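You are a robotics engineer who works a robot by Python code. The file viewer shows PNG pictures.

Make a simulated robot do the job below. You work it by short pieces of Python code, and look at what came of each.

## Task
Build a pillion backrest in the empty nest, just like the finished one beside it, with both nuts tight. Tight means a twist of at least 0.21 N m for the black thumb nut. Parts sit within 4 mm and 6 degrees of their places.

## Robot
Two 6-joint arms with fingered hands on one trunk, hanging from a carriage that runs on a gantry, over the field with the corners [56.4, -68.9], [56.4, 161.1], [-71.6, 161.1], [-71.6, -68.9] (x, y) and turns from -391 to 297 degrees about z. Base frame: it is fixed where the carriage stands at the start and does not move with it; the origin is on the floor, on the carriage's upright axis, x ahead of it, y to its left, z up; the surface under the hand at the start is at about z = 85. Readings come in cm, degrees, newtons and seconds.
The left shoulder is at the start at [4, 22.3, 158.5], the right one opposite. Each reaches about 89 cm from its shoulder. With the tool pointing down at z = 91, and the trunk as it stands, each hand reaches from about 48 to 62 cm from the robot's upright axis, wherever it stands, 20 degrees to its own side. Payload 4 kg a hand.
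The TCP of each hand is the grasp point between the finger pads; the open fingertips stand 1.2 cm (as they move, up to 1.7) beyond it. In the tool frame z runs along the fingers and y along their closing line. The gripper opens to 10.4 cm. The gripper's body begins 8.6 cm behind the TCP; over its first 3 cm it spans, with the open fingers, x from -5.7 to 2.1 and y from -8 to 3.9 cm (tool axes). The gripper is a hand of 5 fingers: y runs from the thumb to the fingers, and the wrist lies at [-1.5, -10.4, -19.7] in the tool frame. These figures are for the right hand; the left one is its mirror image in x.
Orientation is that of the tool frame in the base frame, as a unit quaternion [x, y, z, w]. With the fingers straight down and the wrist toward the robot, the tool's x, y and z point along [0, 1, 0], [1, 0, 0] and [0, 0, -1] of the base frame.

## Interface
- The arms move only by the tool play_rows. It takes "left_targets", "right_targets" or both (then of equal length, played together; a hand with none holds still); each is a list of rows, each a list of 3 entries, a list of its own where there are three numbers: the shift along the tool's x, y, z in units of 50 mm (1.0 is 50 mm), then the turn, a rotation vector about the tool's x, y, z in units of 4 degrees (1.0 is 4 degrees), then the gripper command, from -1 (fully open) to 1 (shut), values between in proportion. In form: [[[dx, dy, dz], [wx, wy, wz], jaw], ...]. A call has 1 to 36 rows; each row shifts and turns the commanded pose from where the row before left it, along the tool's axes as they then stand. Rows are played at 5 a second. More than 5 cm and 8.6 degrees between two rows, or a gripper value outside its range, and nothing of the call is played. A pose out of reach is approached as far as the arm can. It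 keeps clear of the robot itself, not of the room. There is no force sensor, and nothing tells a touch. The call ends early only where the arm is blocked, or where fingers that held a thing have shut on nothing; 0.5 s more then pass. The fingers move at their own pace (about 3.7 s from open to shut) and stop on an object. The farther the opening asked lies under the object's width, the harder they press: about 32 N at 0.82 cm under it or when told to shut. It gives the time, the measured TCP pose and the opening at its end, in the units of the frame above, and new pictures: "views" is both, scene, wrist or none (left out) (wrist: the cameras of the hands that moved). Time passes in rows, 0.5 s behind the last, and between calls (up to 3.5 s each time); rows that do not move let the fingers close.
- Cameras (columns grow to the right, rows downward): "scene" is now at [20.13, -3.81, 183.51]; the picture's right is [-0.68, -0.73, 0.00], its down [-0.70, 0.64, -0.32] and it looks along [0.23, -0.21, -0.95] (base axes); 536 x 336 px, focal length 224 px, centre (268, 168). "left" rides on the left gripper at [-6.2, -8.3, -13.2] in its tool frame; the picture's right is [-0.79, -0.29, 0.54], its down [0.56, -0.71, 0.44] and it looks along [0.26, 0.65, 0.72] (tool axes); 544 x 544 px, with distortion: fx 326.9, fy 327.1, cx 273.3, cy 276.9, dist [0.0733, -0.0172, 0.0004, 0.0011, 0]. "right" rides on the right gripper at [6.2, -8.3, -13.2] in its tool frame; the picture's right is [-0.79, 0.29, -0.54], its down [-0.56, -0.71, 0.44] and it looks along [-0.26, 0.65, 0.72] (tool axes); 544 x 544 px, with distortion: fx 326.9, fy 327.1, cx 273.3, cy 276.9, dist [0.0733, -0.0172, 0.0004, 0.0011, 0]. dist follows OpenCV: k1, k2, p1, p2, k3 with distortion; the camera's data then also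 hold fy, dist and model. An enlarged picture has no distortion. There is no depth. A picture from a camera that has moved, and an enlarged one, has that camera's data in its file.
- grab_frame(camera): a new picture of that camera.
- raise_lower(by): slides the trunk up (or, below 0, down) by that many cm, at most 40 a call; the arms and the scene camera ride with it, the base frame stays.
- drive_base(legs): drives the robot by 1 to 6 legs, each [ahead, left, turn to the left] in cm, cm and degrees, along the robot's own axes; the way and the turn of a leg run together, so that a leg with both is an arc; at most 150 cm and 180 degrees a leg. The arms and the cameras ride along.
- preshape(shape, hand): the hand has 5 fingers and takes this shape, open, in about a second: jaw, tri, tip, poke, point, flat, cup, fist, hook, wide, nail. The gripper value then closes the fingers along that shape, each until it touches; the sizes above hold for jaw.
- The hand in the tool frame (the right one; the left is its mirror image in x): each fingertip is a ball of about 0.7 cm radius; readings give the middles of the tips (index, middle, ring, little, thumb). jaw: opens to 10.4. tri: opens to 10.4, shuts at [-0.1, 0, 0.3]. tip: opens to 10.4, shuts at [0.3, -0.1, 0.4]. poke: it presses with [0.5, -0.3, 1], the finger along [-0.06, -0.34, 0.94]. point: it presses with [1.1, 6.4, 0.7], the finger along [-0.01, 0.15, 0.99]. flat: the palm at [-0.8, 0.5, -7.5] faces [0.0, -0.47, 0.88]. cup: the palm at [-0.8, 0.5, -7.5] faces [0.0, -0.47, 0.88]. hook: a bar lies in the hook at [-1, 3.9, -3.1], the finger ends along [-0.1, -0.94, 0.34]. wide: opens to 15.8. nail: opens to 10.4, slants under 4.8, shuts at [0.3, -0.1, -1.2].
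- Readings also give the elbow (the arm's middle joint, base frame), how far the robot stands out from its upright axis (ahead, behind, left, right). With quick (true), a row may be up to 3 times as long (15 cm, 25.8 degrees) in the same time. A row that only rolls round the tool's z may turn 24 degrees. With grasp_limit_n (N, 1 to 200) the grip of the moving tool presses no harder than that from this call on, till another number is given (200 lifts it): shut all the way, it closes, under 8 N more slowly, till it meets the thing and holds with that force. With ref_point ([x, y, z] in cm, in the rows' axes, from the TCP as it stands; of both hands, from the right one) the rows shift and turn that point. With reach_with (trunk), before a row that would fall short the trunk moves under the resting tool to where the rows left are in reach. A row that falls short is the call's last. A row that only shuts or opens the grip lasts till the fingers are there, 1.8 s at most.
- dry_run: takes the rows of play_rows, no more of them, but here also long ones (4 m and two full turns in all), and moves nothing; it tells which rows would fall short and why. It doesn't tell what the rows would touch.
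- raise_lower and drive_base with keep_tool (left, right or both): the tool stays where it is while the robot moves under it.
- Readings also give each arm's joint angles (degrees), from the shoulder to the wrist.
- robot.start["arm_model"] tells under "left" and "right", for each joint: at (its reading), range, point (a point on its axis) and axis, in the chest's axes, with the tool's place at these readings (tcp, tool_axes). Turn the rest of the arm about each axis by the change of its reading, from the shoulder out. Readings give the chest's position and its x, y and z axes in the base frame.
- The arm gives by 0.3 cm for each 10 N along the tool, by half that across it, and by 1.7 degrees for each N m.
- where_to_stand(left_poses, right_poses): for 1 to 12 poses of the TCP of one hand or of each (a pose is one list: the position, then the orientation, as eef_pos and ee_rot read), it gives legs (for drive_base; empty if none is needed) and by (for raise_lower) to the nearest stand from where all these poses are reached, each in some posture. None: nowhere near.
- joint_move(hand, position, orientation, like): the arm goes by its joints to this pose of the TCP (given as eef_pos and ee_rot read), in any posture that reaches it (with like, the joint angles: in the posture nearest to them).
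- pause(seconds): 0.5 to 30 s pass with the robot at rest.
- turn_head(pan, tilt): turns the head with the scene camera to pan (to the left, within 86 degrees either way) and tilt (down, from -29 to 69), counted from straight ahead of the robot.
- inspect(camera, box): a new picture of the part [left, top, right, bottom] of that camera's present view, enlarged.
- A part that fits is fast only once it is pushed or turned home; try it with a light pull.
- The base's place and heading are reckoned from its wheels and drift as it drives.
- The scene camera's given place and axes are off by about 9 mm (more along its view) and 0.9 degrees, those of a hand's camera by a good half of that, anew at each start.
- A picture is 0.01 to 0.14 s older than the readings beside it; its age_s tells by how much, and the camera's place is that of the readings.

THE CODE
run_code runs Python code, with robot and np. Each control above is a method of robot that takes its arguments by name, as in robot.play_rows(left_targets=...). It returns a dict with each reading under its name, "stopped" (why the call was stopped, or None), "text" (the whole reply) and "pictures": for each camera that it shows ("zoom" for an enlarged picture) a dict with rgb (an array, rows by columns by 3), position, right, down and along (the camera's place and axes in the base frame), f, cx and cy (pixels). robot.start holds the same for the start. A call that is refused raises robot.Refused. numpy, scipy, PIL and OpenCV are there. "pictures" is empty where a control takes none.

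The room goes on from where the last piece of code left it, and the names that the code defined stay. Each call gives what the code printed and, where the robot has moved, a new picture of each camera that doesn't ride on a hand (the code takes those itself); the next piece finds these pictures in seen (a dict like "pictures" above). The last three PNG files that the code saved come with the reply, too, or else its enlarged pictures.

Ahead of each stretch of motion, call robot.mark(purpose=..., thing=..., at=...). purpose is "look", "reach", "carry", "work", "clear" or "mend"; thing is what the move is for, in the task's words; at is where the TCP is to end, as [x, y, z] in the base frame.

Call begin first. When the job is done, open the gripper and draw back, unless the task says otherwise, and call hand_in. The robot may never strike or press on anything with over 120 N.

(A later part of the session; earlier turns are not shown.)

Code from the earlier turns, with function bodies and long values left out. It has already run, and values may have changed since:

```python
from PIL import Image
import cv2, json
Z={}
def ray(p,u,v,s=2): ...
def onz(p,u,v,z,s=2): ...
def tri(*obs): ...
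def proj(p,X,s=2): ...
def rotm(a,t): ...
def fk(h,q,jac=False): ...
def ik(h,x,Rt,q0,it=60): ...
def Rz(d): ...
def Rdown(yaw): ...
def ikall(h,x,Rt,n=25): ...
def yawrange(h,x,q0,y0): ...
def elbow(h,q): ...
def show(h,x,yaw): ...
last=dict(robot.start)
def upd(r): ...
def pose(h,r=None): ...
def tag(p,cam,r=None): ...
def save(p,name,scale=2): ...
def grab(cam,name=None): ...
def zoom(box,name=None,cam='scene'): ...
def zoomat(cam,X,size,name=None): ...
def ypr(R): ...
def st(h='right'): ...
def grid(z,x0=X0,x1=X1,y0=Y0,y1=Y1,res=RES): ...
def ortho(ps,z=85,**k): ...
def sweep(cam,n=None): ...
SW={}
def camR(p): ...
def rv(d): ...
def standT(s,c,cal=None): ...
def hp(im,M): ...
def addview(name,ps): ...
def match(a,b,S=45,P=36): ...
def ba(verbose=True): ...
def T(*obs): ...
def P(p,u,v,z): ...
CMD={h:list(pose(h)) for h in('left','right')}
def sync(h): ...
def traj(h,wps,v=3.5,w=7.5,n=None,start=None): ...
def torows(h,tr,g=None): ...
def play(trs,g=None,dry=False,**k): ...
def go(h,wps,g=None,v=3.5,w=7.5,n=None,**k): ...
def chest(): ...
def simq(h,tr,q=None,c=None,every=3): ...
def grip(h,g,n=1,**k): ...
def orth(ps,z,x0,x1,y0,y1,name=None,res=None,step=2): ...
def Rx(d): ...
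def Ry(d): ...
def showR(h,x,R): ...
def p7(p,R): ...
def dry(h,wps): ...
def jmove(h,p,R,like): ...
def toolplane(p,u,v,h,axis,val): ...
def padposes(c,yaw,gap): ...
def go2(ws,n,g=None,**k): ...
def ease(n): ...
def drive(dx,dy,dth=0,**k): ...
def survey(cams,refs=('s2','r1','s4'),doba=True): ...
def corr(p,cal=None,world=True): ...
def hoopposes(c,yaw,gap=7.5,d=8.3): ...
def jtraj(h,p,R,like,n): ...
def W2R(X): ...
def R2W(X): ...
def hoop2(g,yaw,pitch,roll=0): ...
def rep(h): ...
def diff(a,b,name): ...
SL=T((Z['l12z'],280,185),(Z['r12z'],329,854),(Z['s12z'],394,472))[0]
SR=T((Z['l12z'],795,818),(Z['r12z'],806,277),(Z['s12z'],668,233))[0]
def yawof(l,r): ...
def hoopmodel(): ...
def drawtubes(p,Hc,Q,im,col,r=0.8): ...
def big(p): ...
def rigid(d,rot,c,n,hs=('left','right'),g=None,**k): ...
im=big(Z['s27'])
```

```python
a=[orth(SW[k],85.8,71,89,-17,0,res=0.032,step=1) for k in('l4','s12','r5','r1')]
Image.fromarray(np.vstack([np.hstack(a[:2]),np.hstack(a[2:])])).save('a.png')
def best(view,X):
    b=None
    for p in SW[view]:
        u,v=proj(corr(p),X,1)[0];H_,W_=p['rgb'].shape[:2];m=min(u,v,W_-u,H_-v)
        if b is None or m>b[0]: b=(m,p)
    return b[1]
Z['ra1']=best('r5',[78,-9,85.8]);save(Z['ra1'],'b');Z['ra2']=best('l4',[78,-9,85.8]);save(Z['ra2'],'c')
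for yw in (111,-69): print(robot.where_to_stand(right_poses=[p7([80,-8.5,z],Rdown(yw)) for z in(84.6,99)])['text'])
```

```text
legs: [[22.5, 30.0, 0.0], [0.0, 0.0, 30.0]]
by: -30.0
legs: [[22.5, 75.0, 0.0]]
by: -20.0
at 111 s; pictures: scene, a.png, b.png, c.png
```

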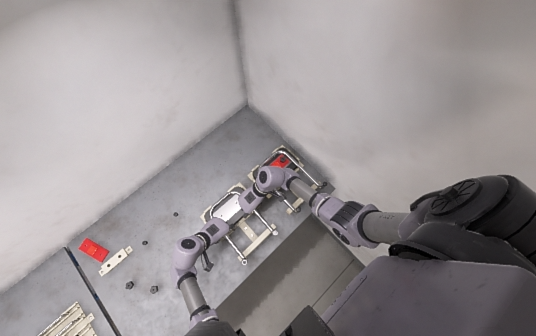

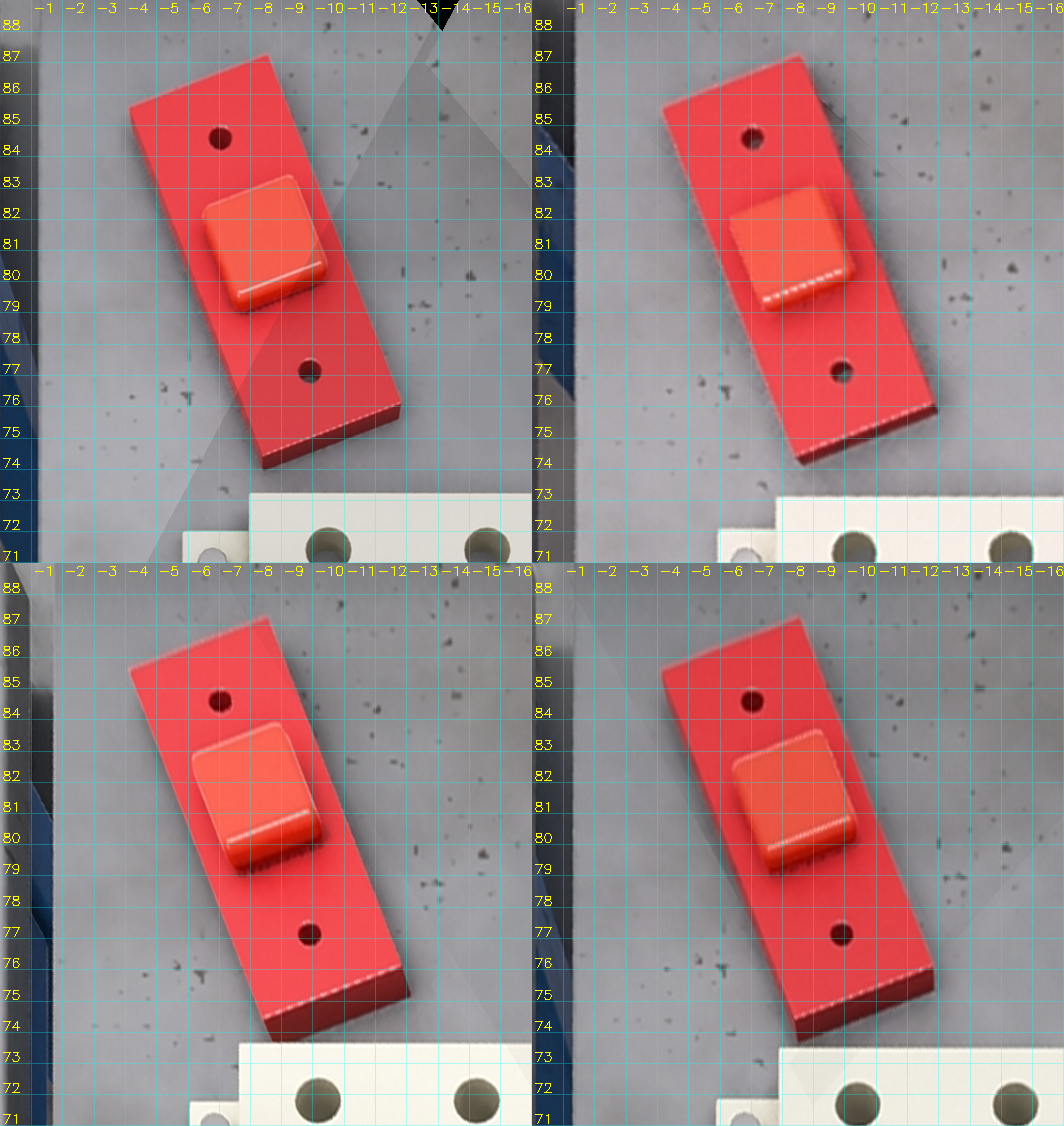

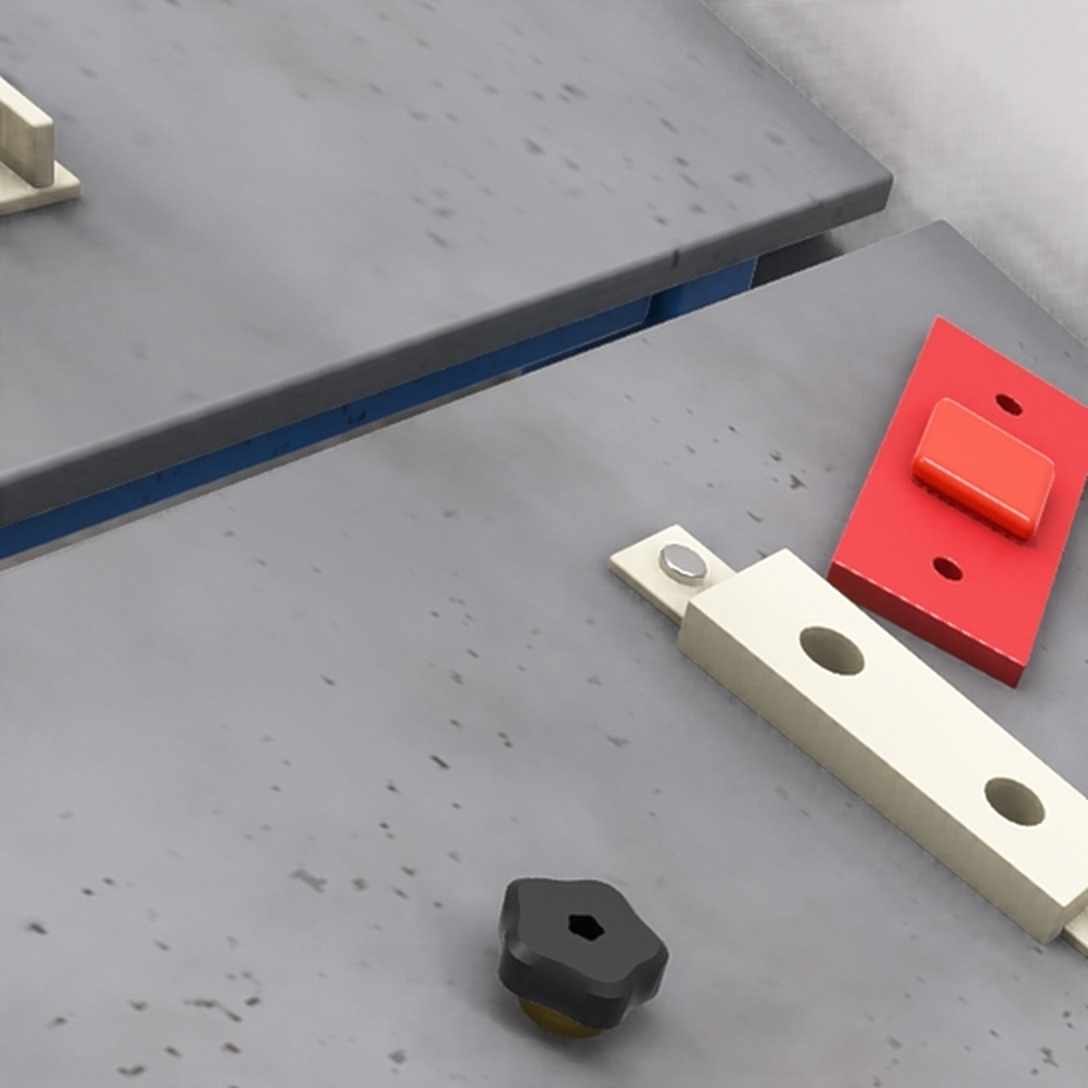

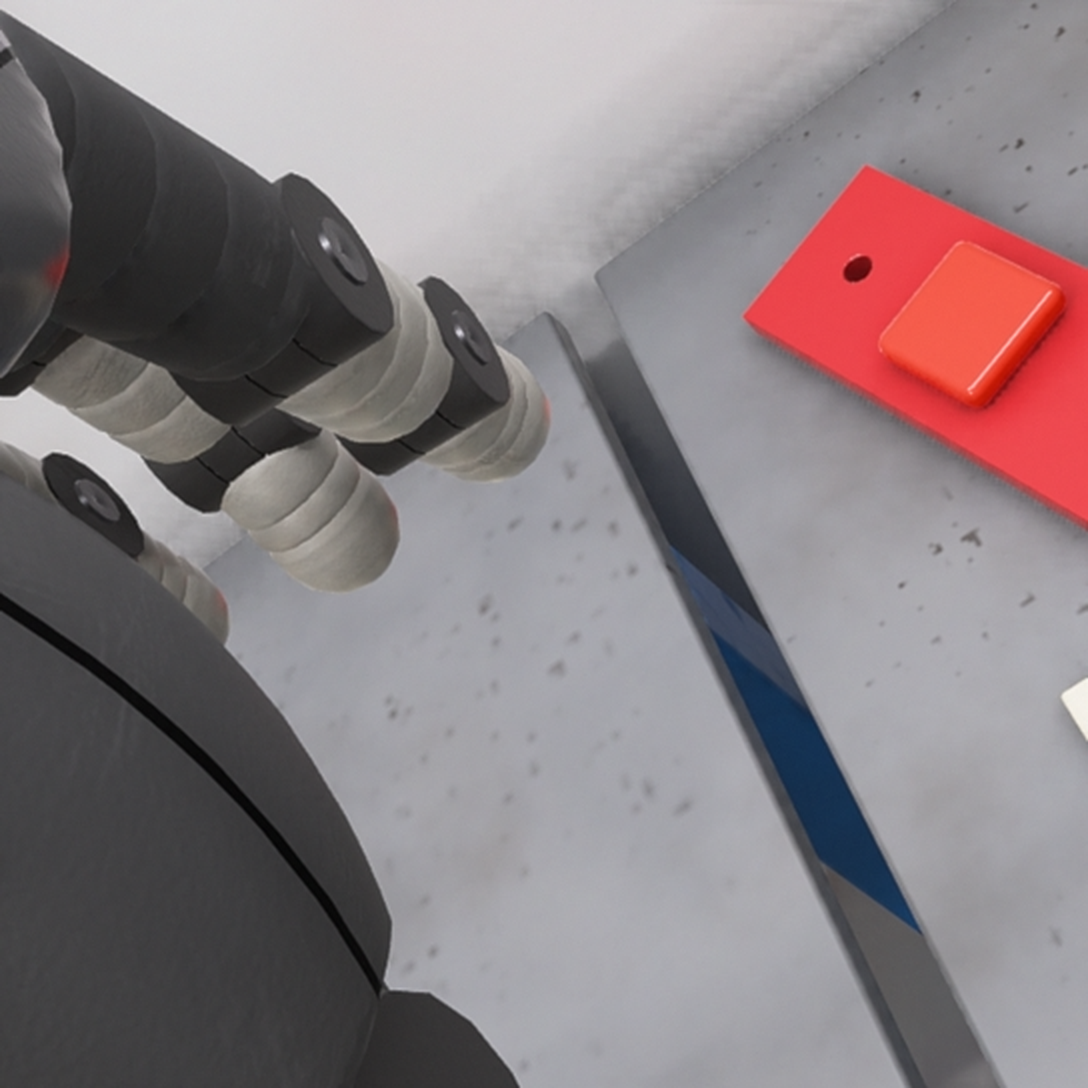

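```python
def vline(p,uv):
    o,d=ray(corr(p),*uv,1);return o[:2],d[:2]/np.linalg.norm(d[:2])
(o1,d1),(o2,d2)=vline(Z['s0'],(314,12)),vline(grab('scene'),(238,40));print('corner',o1+d1*np.linalg.solve(np.c_[d1,-d2],o2-o1)[0])
qB=[10,0,0,60,-140,70,75]
for x,yw in [([34,-12,-73.9],110.8),([32,-12,-73.9],110.8),([32,-12,-58],110.8),([28,-18,-58],180),([28,-18,-68],180),([30,-22,-68],180),([30,-22,-58],180),([32,-14,-68],180)]:
    print(x,yw,*ik('right',np.array(x,float),Rdown(yw),qB))
print(*ik('left',np.array([30,18,-55.]),Rdown(-86),qB))
robot.mark(purpose='clear',thing='chrome hoop',at=[48.8,-67.4,95])
rigid([0,0,0.25],[0,0,0],[0,0,0],[0.5,1,1,1],g=0.48,grasp_limit_n=12);rep('left');rep('right')
```

```text
corner [  89.7  -100.88]
[34, -12, -73.9] 110.8 [  18.22    3.3     0.     23.58 -138.43   65.03   41.76] 0
[32, -12, -73.9] 110.8 [  12.57    3.47    0.     32.48 -139.02   67.47   44.12] 0
[32, -12, -58] 110.8 [  -1.01    5.66    0.     82.63 -140.03   95.89   67.69] 0
[28, -18, -58] 180 [   1.31    0.95    0.     88.81 -164.    115.      1.84] 9.523105831962035
[28, -18, -68] 180 [   6.37    0.85    0.     63.05 -164.    106.41   -0.41] 8.088779008365453
[30, -22, -68] 180 [  10.02    4.97    0.     57.8  -164.    104.89   -2.75] 6.601873225897966
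[30, -22, -58] 180 [   4.6     6.35    0.     83.9  -164.    115.      0.25] 7.316129636649335
[32, -14, -68] 180 [  15.3    -3.16    0.     51.02 -164.    103.34    2.03] 9.491810860847103
[ -12.11   18.96    0.     95.45 -124.02   80.97   90.41] 0
left t 112.5 pos [ 48.99 -52.34  89.75] yaw/tilt -86.53 [ 1.47 -2.94] w 2.76 q [1.7, -1.2, 0.0, 58.4, -140.2, 61.4, 72.8] stopped None base [13.36, -58.52, -0.3] chest [13.52, -58.52, 158.49]
   err [-0.37 -0.03  0.01] tips [[-0.82, 2.05, -1.18], [0.97, -0.4, -4.71], [2.63, -0.69, -5.48], [4.21, -1.0, -6.19], [-0.06, -2.16, -1.33]]
right t 112.5 pos [ 48.84 -67.24  89.39] yaw/tilt 89.11 [ 1.01 -3.33] w 2.65 q [3.0, 1.6, 0.0, 55.0, -134.4, 63.4, 65.9] stopped None base [13.36, -58.52, -0.3] chest [13.52, -58.52, 158.49]
   err [-0.04  0.23 -0.15] tips [[0.79, 1.99, -1.05], [-1.01, -0.51, -4.73], [-2.64, -0.72, -5.6], [-4.21, -0.92, -6.16], [0.0, -2.13, -1.31]]
at 112 s; pictures: scene
```

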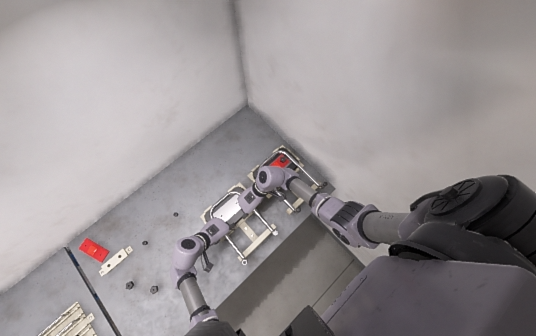

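```python
for h in CMD: sync(h)
c0,_=chest();PC=np.array([80.85,-8.48,85]);PY=20.8-90
robot.mark(purpose='clear',thing='chrome hoop',at=(c0+[30,-12,-55.5]).tolist())
trs={'left':traj('left',[(CMD['left'][0]+[0,0,3.5],CMD['left'][1]),(c0+[33,12,-59],Rdown(PY))],n=9),'right':traj('right',[(CMD['right'][0]+[0,0,3.5],CMD['right'][1]),(c0+[30,-12,-55.5],Rdown(85))],n=9)}
r=play(trs,dry=True)
if r['text'].startswith('every row'):
    play(trs,{'left':[0.48,0.48,0.48,0.3,0.1,-0.06,-0.06,-0.06,-0.06],'right':0.48});rep('left');rep('right');print(last['stands out'])
    Z['s29']=zoomat('scene',[47,-60,91],110,'a');Z['s29z']=zoomat('scene',[54.4,-60,91],50)
    robot.mark(purpose='reach',thing='red plate',at=[80.85,-8.5,84.6])
    d=PC-R2W(pose('left')[0]);drive(d[0],d[1]);rep('left');print(last['stands out'])
    survey(['scene','left'],refs=('s2','s12','l4'));Z['l30']=grab('left','b')
```

```text
every row is in reach
left fingertips at the last pose, as now bent (base frame): [[46.5, -48.6, 100.7], [47.3, -45.7, 104.2], [48.7, -44.9, 105.0], [50.1, -44.0, 105.7], [45.8, -44.5, 100.8]]
right fingertips at the last pose, as now bent (base frame): [[42.9, -68.7, 104.2], [44.5, -71.2, 107.8], [46.1, -71.7, 108.7], [47.6, -72.0, 109.3], [43.3, -72.8, 104.4]]
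left t 114.7 pos [ 46.49 -46.45  99.32] yaw/tilt -69.02 [-0.18  0.32] w 5.53 q [-11.5, 8.1, 0.0, 90.0, -134.5, 68.3, 100.5] stopped None base [13.36, -58.52, -0.3] chest [13.53, -58.53, 158.49]
   err [-0.03  0.07 -0.17] tips [[-0.83, 3.34, -0.72], [0.97, -0.4, -4.71], [2.63, -0.69, -5.48], [4.21, -1.0, -6.19], [0.0, -3.51, -0.82]]
right t 114.7 pos [ 43.44 -70.72 102.9 ] yaw/tilt 85.3 [0.23 0.11] w 2.65 q [-11.6, 8.9, 0.0, 96.8, -133.9, 83.0, 91.3] stopped None base [13.36, -58.52, -0.3] chest [13.53, -58.53, 158.49]
   err [-0.08 -0.2  -0.09] tips [[0.79, 1.99, -1.05], [-1.01, -0.51, -4.73], [-2.64, -0.72, -5.6], [-4.21, -0.92, -6.16], [0.0, -2.13, -1.31]]
[39.6, 9.4, 32.7, 33.1]
STOPPED stopped in leg 1: the robot was blocked (the scanner: something stands in the base's way); the commanded pose is now the measured one
left t 120.9 pos [ 59.49 -32.05  99.34] yaw/tilt -69.15 [-0.15  0.2 ] w 5.53 q [-11.4, 8.1, 0.0, 89.9, -134.6, 68.2, 100.3] stopped stopped in leg 1: the robot was blocked (the scanner: something stands in the base's way); the commanded pose is now the measured one base [26.33, -44.1, -0.6] chest [26.42, -44.09, 158.55]
   err [ 0.05  0.11 -0.21] tips [[-0.83, 3.34, -0.72], [0.97, -0.4, -4.71], [2.63, -0.69, -5.48], [4.21, -1.0, -6.19], [0.0, -3.51, -0.82]]
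[39.7, 9.4, 32.7, 33.1]
s15 [612, 729, 87]
l15 [340, 295, 38, 320]
rms 0.011 zt 85.02 0.03
scene [ 0.76  0.7   0.02  0.74 -0.49  0.01] sd [0.03 0.03 0.1  0.03 0.03 0.04]
left [-0.16  0.35 -0.01 -0.44  0.48  0.13] sd [0.03 0.02 0.04 0.03 0.03 0.04]
right [-0.27 -0.07 -0.79 -0.02  0.36 -0.06] sd [0.03 0.02 0.04 0.03 0.03 0.04]
stand 4 [-0.03  0.14 -0.02] [0.05 0.05 0.05]
stand 5 [-0.03  0.14 -0.02] [0.09 0.09 0.09]
stand 6 [ 0.01  0.06 -0.08] [0.06 0.07 0.07]
view r13 [ 0.06  0.01 -0.01  0.02  0.12  0.03]
view s14 [-0.    0.    0.01  0.01 -0.01 -0.  ]
view s15 [-0.02  0.04 -0.02 -0.01 -0.01 -0.06]
view l15 [-0.01 -0.03  0.03  0.09  0.   -0.01]
at 121 s; pictures: scene, a.png, b.png
```

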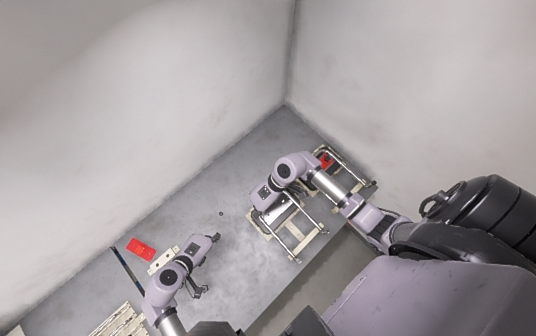

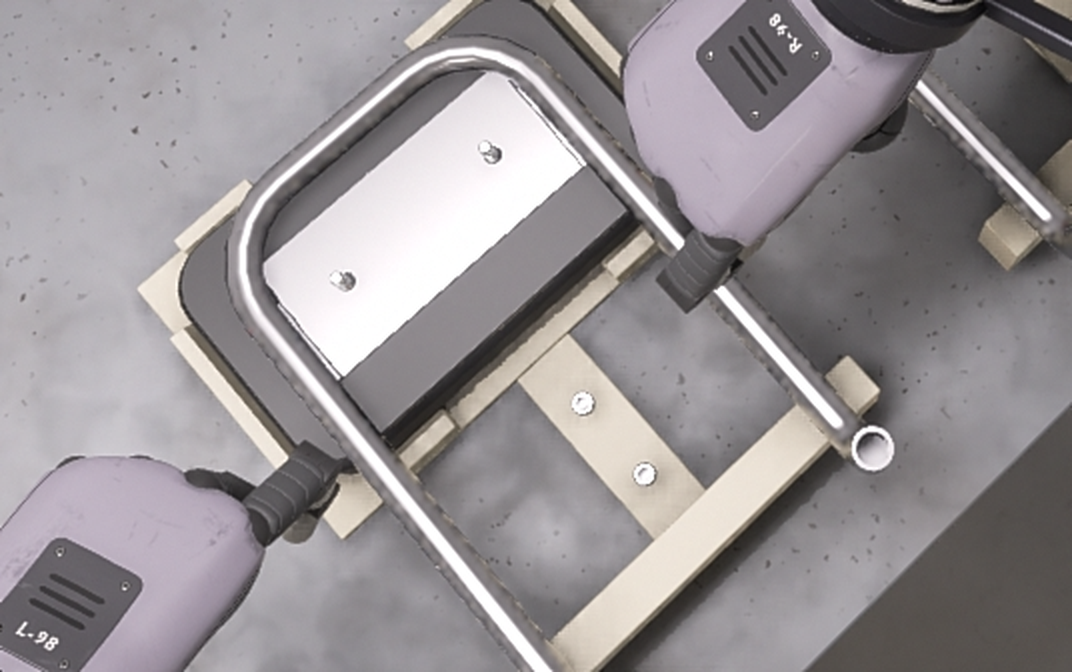

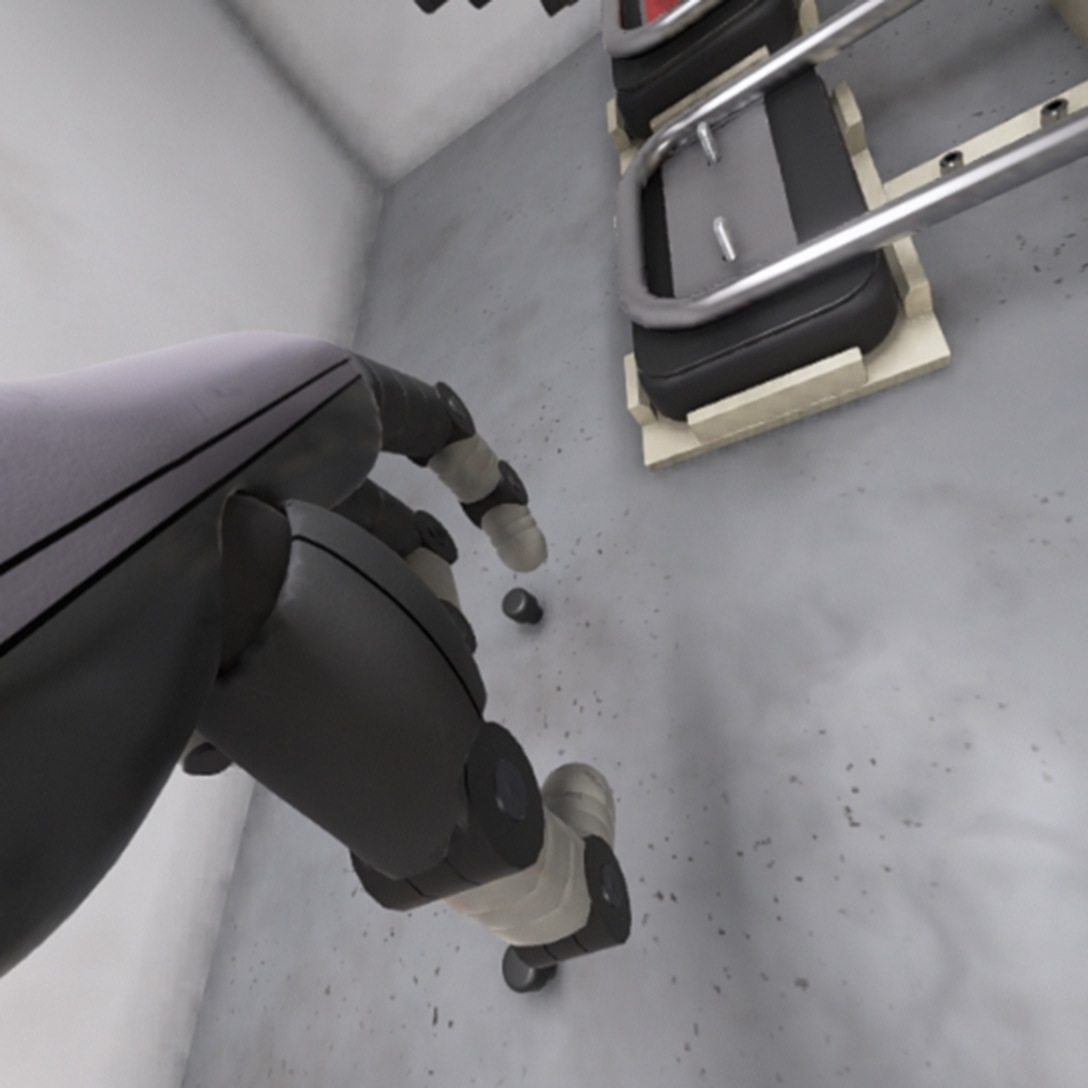

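```python
Z['r30']=grab('right','a');Z['s30']=zoomat('scene',[38,-56,92],130,'b')
print(proj(corr(Z['r30']),[[26.4,-44.1,z] for z in(70,85,95,105,115)]))
print(last['text'])
for yw in (-69,): 
    print(robot.where_to_stand(left_poses=[p7([80.85,-8.5,z],Rdown(yw)) for z in(84.6,97)])['text'])
for dx in (55,58,60,62):
  for dz in (-55,-50,-45,-40,-35,-30):
    print(dx,dz,*ik('left',np.array([dx,15,dz]),Rdown(PY),[30,5,0,50,-140,80,90]))
```

```text
[[-147.17  447.67]
 [-218.42  243.87]
 [-303.53   -9.52]
 [-378.13 -426.47]
 [5553.44 9271.87]]
4.10 times; it has an f, cx and cy of its own
legs: [[7.5, 0.0, 0.0]]
by: -30.0
55 -55 [  26.94    7.91    0.     49.47 -134.7    70.11   94.27] 0
55 -50 [  25.84    8.84    0.     60.74 -135.83   77.64  101.42] 0
55 -45 [  26.42    9.68    0.     69.16 -136.04   84.41  107.44] 0
55 -40 [  28.27   10.44    0.     75.61 -135.64   90.73  112.82] 0
55 -35 [  31.22   11.06    0.     80.46 -134.83   96.69  117.8 ] 0
55 -30 [  35.16   11.49    0.     83.72 -133.75  102.27  122.4 ] 0
58 -55 [  34.3     7.23    0.     37.14 -134.4    66.7    90.28] 0
58 -50 [  32.06    8.1     0.     50.67 -136.23   75.05   98.37] 0
58 -45 [  32.02    8.86    0.     60.13 -136.85   82.19  104.66] 0
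58 -40 [  33.43    9.52    0.     67.11 -136.78   88.64  110.05] 0
58 -35 [  36.01   10.06    0.     72.24 -136.3    94.62  114.88] 0
58 -30 [  39.59   10.44    0.     75.71 -135.53  100.15  119.27] 0
60 -55 [  40.85    6.76    0.     25.2  -133.48   62.93   85.94] 0
60 -50 [  36.79    7.63    0.     42.56 -136.31   72.68   95.79] 0
60 -45 [  36.11    8.35    0.     53.2  -137.28   80.23  102.5 ] 0
60 -40 [  37.14    8.96    0.     60.77 -137.47   86.87  108.01] 0
60 -35 [  39.42    9.46    0.     66.2  -137.2    92.9   112.81] 0
60 -30 [  42.74    9.81    0.     69.88 -136.65   98.42  117.1 ] 0
62 -55 [  53.27    6.01    0.      2.   -129.17   53.68   74.94] 1.622339013453128
62 -50 [  42.52    7.16    0.     32.18 -136.04   69.34   92.3 ] 0
62 -45 [  40.69    7.86    0.     45.13 -137.59   77.74   99.94] 0
62 -40 [  41.17    8.43    0.     53.64 -138.08   84.69  105.72] 0
62 -35 [  43.08    8.9     0.     59.56 -138.04   90.84  110.58] 0
62 -30 [  46.12    9.23    0.     63.51 -137.7    96.39  114.82] 0
at 121 s; pictures: scene, a.png, b.png
```

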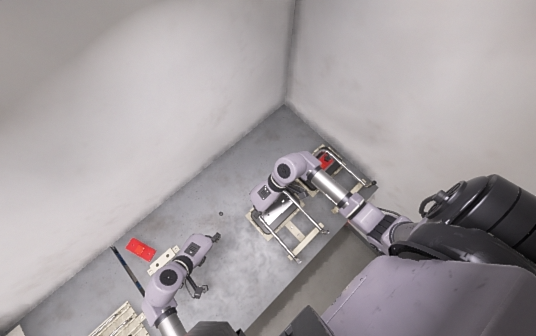

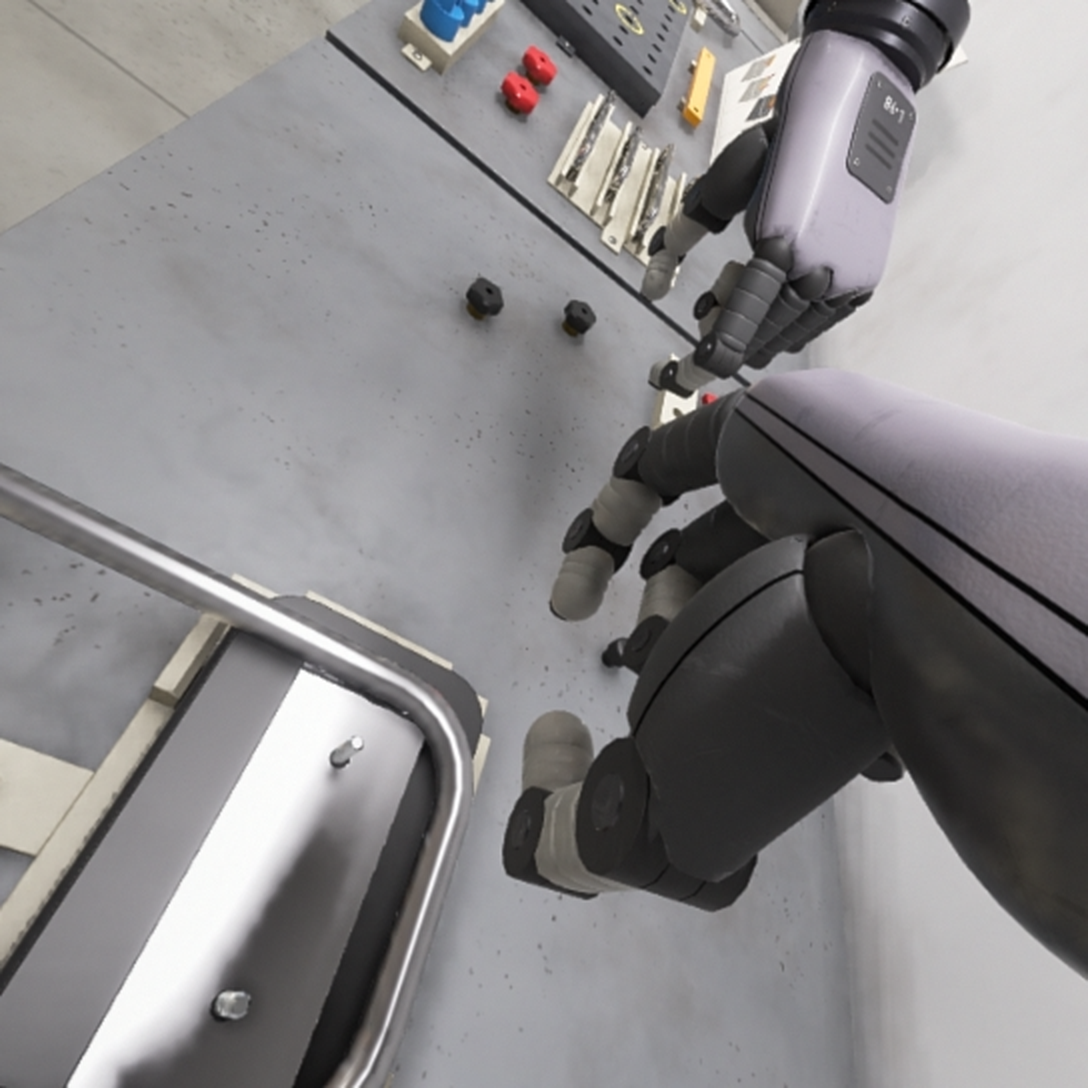

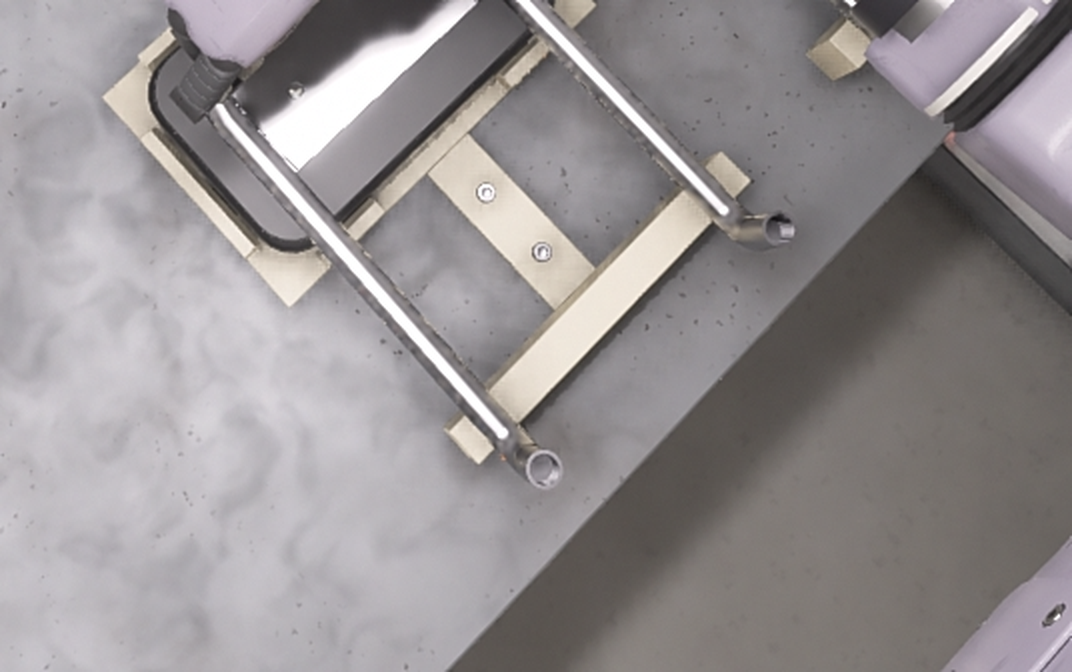

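```python
g=grab('scene');c0,_=chest()
for uv in[(380,257),(345,290),(315,325)]:
    print([(onz(corr(g),*uv,c0[2]+z,1)-c0).round(0) for z in(-10,-25,-40)])
robot.mark(purpose='reach',thing='red plate',at=[80.85,-8.5,84.9])
drive(24.5-c0[0],-21-c0[1]);c0,_=chest();print(c0)
for h in CMD: sync(h)
Rp=Rdown(PY);Pp=W2R(PC)-Rp@[-0.4,-0.08,0]
trs={'left':traj('left',[([Pp[0],Pp[1],109],Rp)],n=9),'right':traj('right',[(c0+[45,-15,-39],Rdown(75))],n=9)}
for h in trs: simq(h,trs[h],every=8)
r=play(trs,dry=True)
```

```text
[array([  7., -14., -10.]), array([  2., -19., -25.]), array([ -3., -24., -40.])]
[array([  8.,  -8., -10.]), array([  3.,  -9., -25.]), array([ -2., -11., -40.])]
[array([  8.,  -2., -10.]), array([  3.,  -1., -25.]), array([ -2.,   0., -40.])]
[ 24.65 -21.2  158.52]
0 [58.98 -9.08 99.87] [  -9.    8.    0.   89. -135.   69.  101.] 0
8 [ 81.22  -8.4  109.  ] [  28.    7.    0.   58. -138.   77.  102.] 0
0 [ 55.5  -33.49 103.9 ] [ -10.    9.    0.   97. -134.   84.   93.] 0
8 [ 69.65 -36.2  119.52] [  15.   13.    0.   97. -130.   98.  116.] 0
every row is in reach
left fingertips at the last pose, as now bent (base frame): [[81.6, -11.9, 109.8], [82.1, -7.7, 113.8], [83.4, -6.9, 114.6], [84.8, -6.0, 115.3], [80.0, -5.2, 109.9]]
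right fingertips at the last pose, as now bent (base frame): [[69.5, -34.1, 120.6], [70.6, -36.9, 124.2], [72.0, -37.6, 125.1], [73.5, -38.2, 125.7], [69.2, -38.3, 120.8]]
at 123 s; pictures: scene
```

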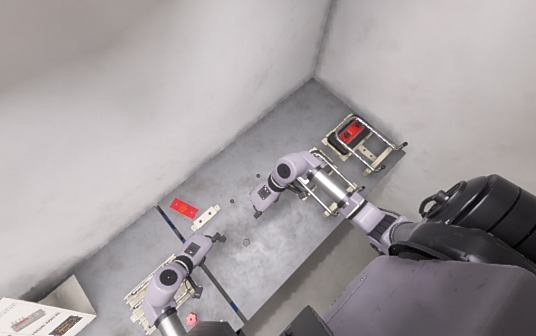

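```python
play(trs);rep('left');print(last['left_elbow'],last['right_elbow'],last['stands out'])
def lift(by):
    c0,_=chest();r=upd(robot.raise_lower(by=float(by)));c1,_=chest()
    for h in CMD: CMD[h][0]=CMD[h][0]+[0,0,c1[2]-c0[2]]
    if r['stopped']: print('STOPPED',r['stopped'])
    return r
if last['right_elbow'][2]-19>106:
    lift(-19);rep('left');print(last['left_elbow'],last['right_elbow'])
    survey(['scene','left'],refs=('s2','s12','l4'));Z['l31']=grab('left','a')
```

```text
left t 125.8 pos [ 81.35  -8.35 109.09] yaw/tilt -69.16 [-0.18 -0.27] w 5.53 q [28.4, 6.8, 0.0, 58.0, -137.7, 76.4, 102.1] stopped None base [24.48, -20.94, -0.5] chest [24.64, -21.15, 158.52]
   err [0.13 0.05 0.09] tips [[-0.83, 3.34, -0.72], [0.97, -0.4, -4.71], [2.63, -0.69, -5.48], [4.21, -1.0, -6.19], [0.0, -3.51, -0.82]]
[47.87, 4.92, 129.91] [39.88, -52.02, 127.06] [63.1, 9.4, 33.8, 36.4]
left t 128.5 pos [81.19 -8.47 89.98] yaw/tilt -69.15 [-0.07 -0.25] w 5.53 q [28.2, 6.8, 0.0, 58.3, -137.8, 76.5, 102.2] stopped None base [24.48, -20.94, -0.5] chest [24.59, -21.05, 139.45]
   err [-0.03 -0.07  0.05] tips [[-0.83, 3.34, -0.72], [0.97, -0.4, -4.71], [2.63, -0.69, -5.48], [4.21, -1.0, -6.19], [0.0, -3.51, -0.82]]
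[47.97, 5.04, 110.86] [40.11, -51.85, 107.99]
s16 [619, 674, 160]
l16 [203, 212, 77, 137]
rms 0.011 zt 85.01 0.03
scene [ 0.75  0.69 -0.04  0.74 -0.49  0.01] sd [0.03 0.03 0.09 0.03 0.03 0.04]
left [-0.16  0.35 -0.02 -0.44  0.49  0.13] sd [0.03 0.02 0.04 0.03 0.03 0.04]
right [-0.26 -0.07 -0.8  -0.03  0.36 -0.06] sd [0.03 0.02 0.04 0.03 0.03 0.04]
stand 5 [-0.03  0.11 -0.02] [0.08 0.09 0.09]
stand 6 [ 0.02  0.04 -0.08] [0.06 0.07 0.07]
stand 7 [-0.02  0.06 -0.06] [0.06 0.06 0.07]
view s15 [-0.02  0.03 -0.01 -0.01 -0.01 -0.06]
view l15 [-0.01 -0.03  0.03  0.08  0.   -0.01]
view s16 [-0.03 -0.02 -0.07  0.03 -0.01 -0.04]
view l16 [ 0.03 -0.02  0.02  0.03  0.03 -0.  ]
at 128 s; pictures: scene, a.png
```

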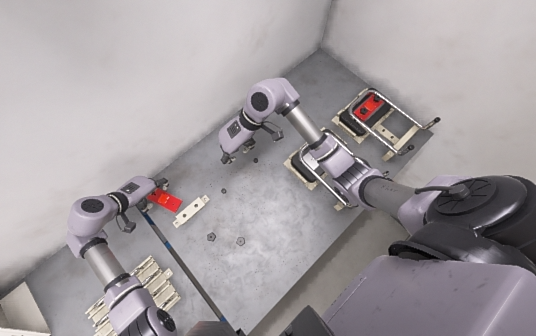

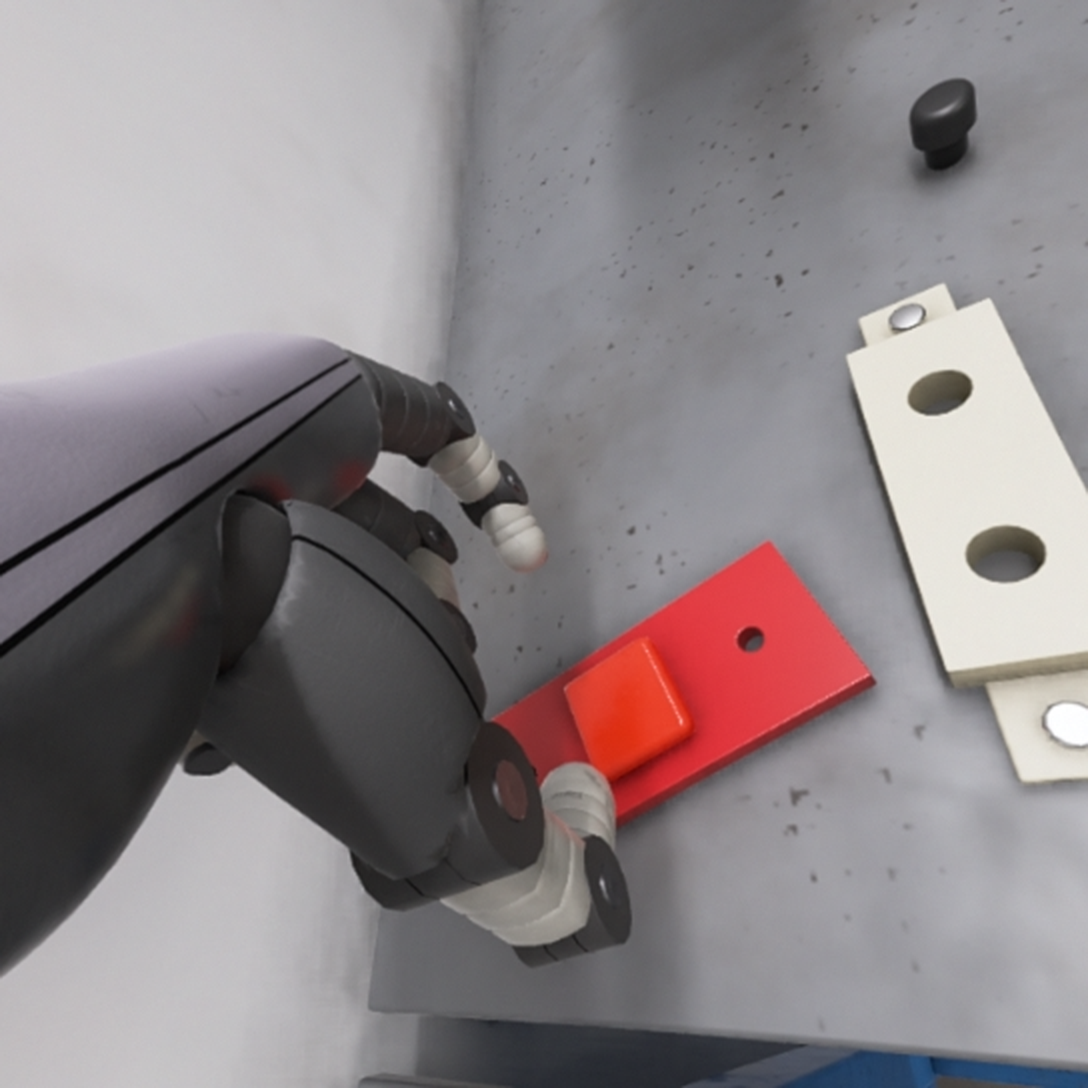

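```python
print(P(Z['l31'],750,638,85.8))
Pp=W2R(PC)-Rp@[-0.4,-0.08,0]
go('left',[([Pp[0],Pp[1],84.8],Rp)],v=1.4);rep('left')
Z['l32']=grab('left','a')
if not last['stopped'] and pose('left')[0][2]<85.25:
    play({'left':[(np.array([Pp[0],Pp[1],z]),Rp) for z in(84.45,84.35,84.35,84.35)]},1,grasp_limit_n=8);rep('left')
    Z['l33']=grab('left','b')
```

```text
[77.15 -9.94 85.8 ]
left t 130.1 pos [81.35 -8.37 85.15] yaw/tilt -69.02 [-0.16 -0.38] w 5.48 q [29.9, 6.0, 0.0, 46.0, -136.3, 68.4, 94.9] stopped None base [24.47, -20.94, -0.5] chest [24.65, -21.05, 139.48]
   err [0.09 0.04 0.35] tips [[-0.83, 3.34, -0.72], [0.97, -0.4, -4.71], [2.63, -0.69, -5.48], [4.21, -1.0, -6.19], [-0.11, -3.59, -0.8]]
left t 131.4 pos [81.33 -8.45 84.5 ] yaw/tilt -69.02 [-0.18 -0.27] w 4.27 q [29.9, 5.9, 0.0, 44.9, -136.0, 67.6, 94.1] stopped None base [24.48, -20.94, -0.5] chest [24.65, -21.07, 139.46]
   err [ 0.07 -0.04  0.15] tips [[-0.83, 2.79, -1.21], [0.92, -0.47, -5.33], [2.63, -0.7, -6.03], [4.29, -0.94, -6.54], [0.15, -2.94, -1.29]]
at 131 s; pictures: scene, a.png, b.png
```

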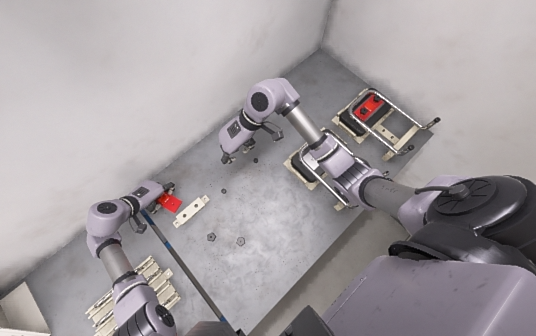

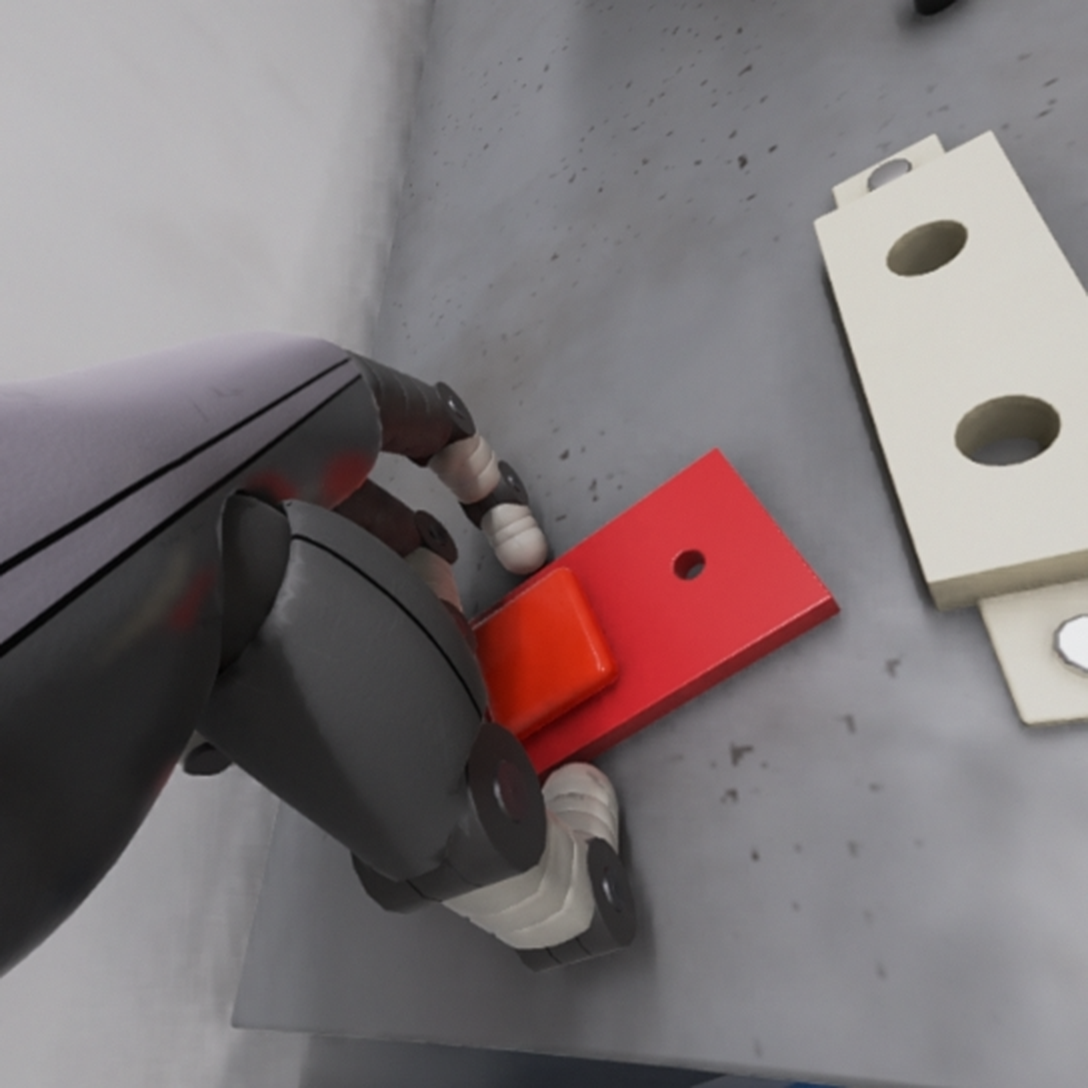

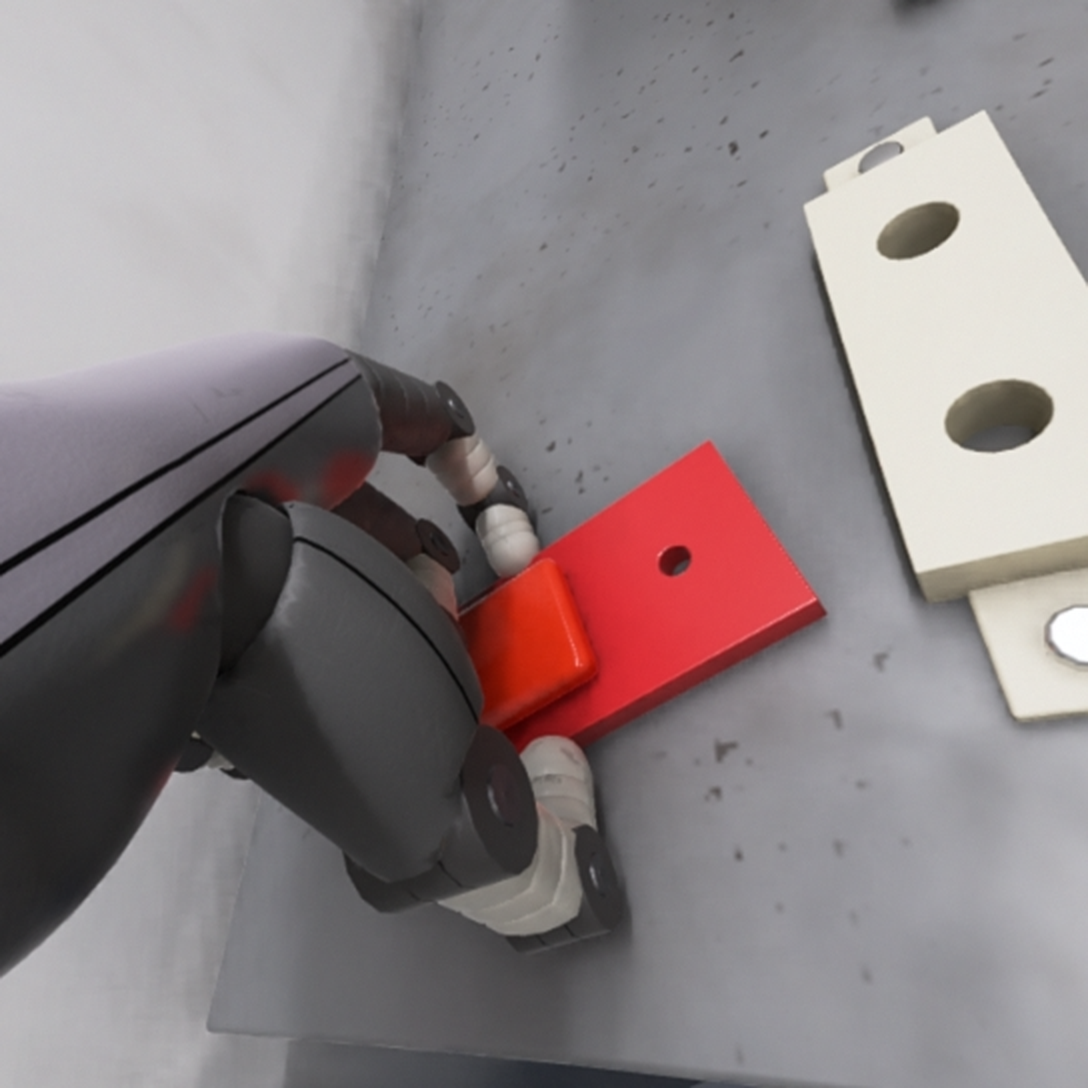

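```python
robot.mark(purpose='carry',thing='red plate',at=[54.4,-60.3,90.3])
rigid([0,0,2.6],[0,0,0],[0,0,0],[0.15,0.4,0.7,1.0],hs=['left']);rep('left')
Z['l34']=grab('left','b');diff(Z['l33'],Z['l34'],'a')
```

```text
left t 132.7 pos [81.17 -8.38 87.02] yaw/tilt -69.02 [-0.16 -0.38] w 4.24 q [28.8, 6.3, 0.0, 51.4, -137.0, 71.7, 98.0] stopped None base [24.47, -20.94, -0.5] chest [24.64, -21.07, 139.46]
   err [-0.09  0.03  0.07] tips [[-0.83, 2.79, -1.21], [1.03, -0.34, -5.79], [2.77, -0.46, -6.52], [4.36, -0.69, -6.97], [0.0, -3.02, -1.29]]
at 133 s; pictures: scene, b.png, a.png
```

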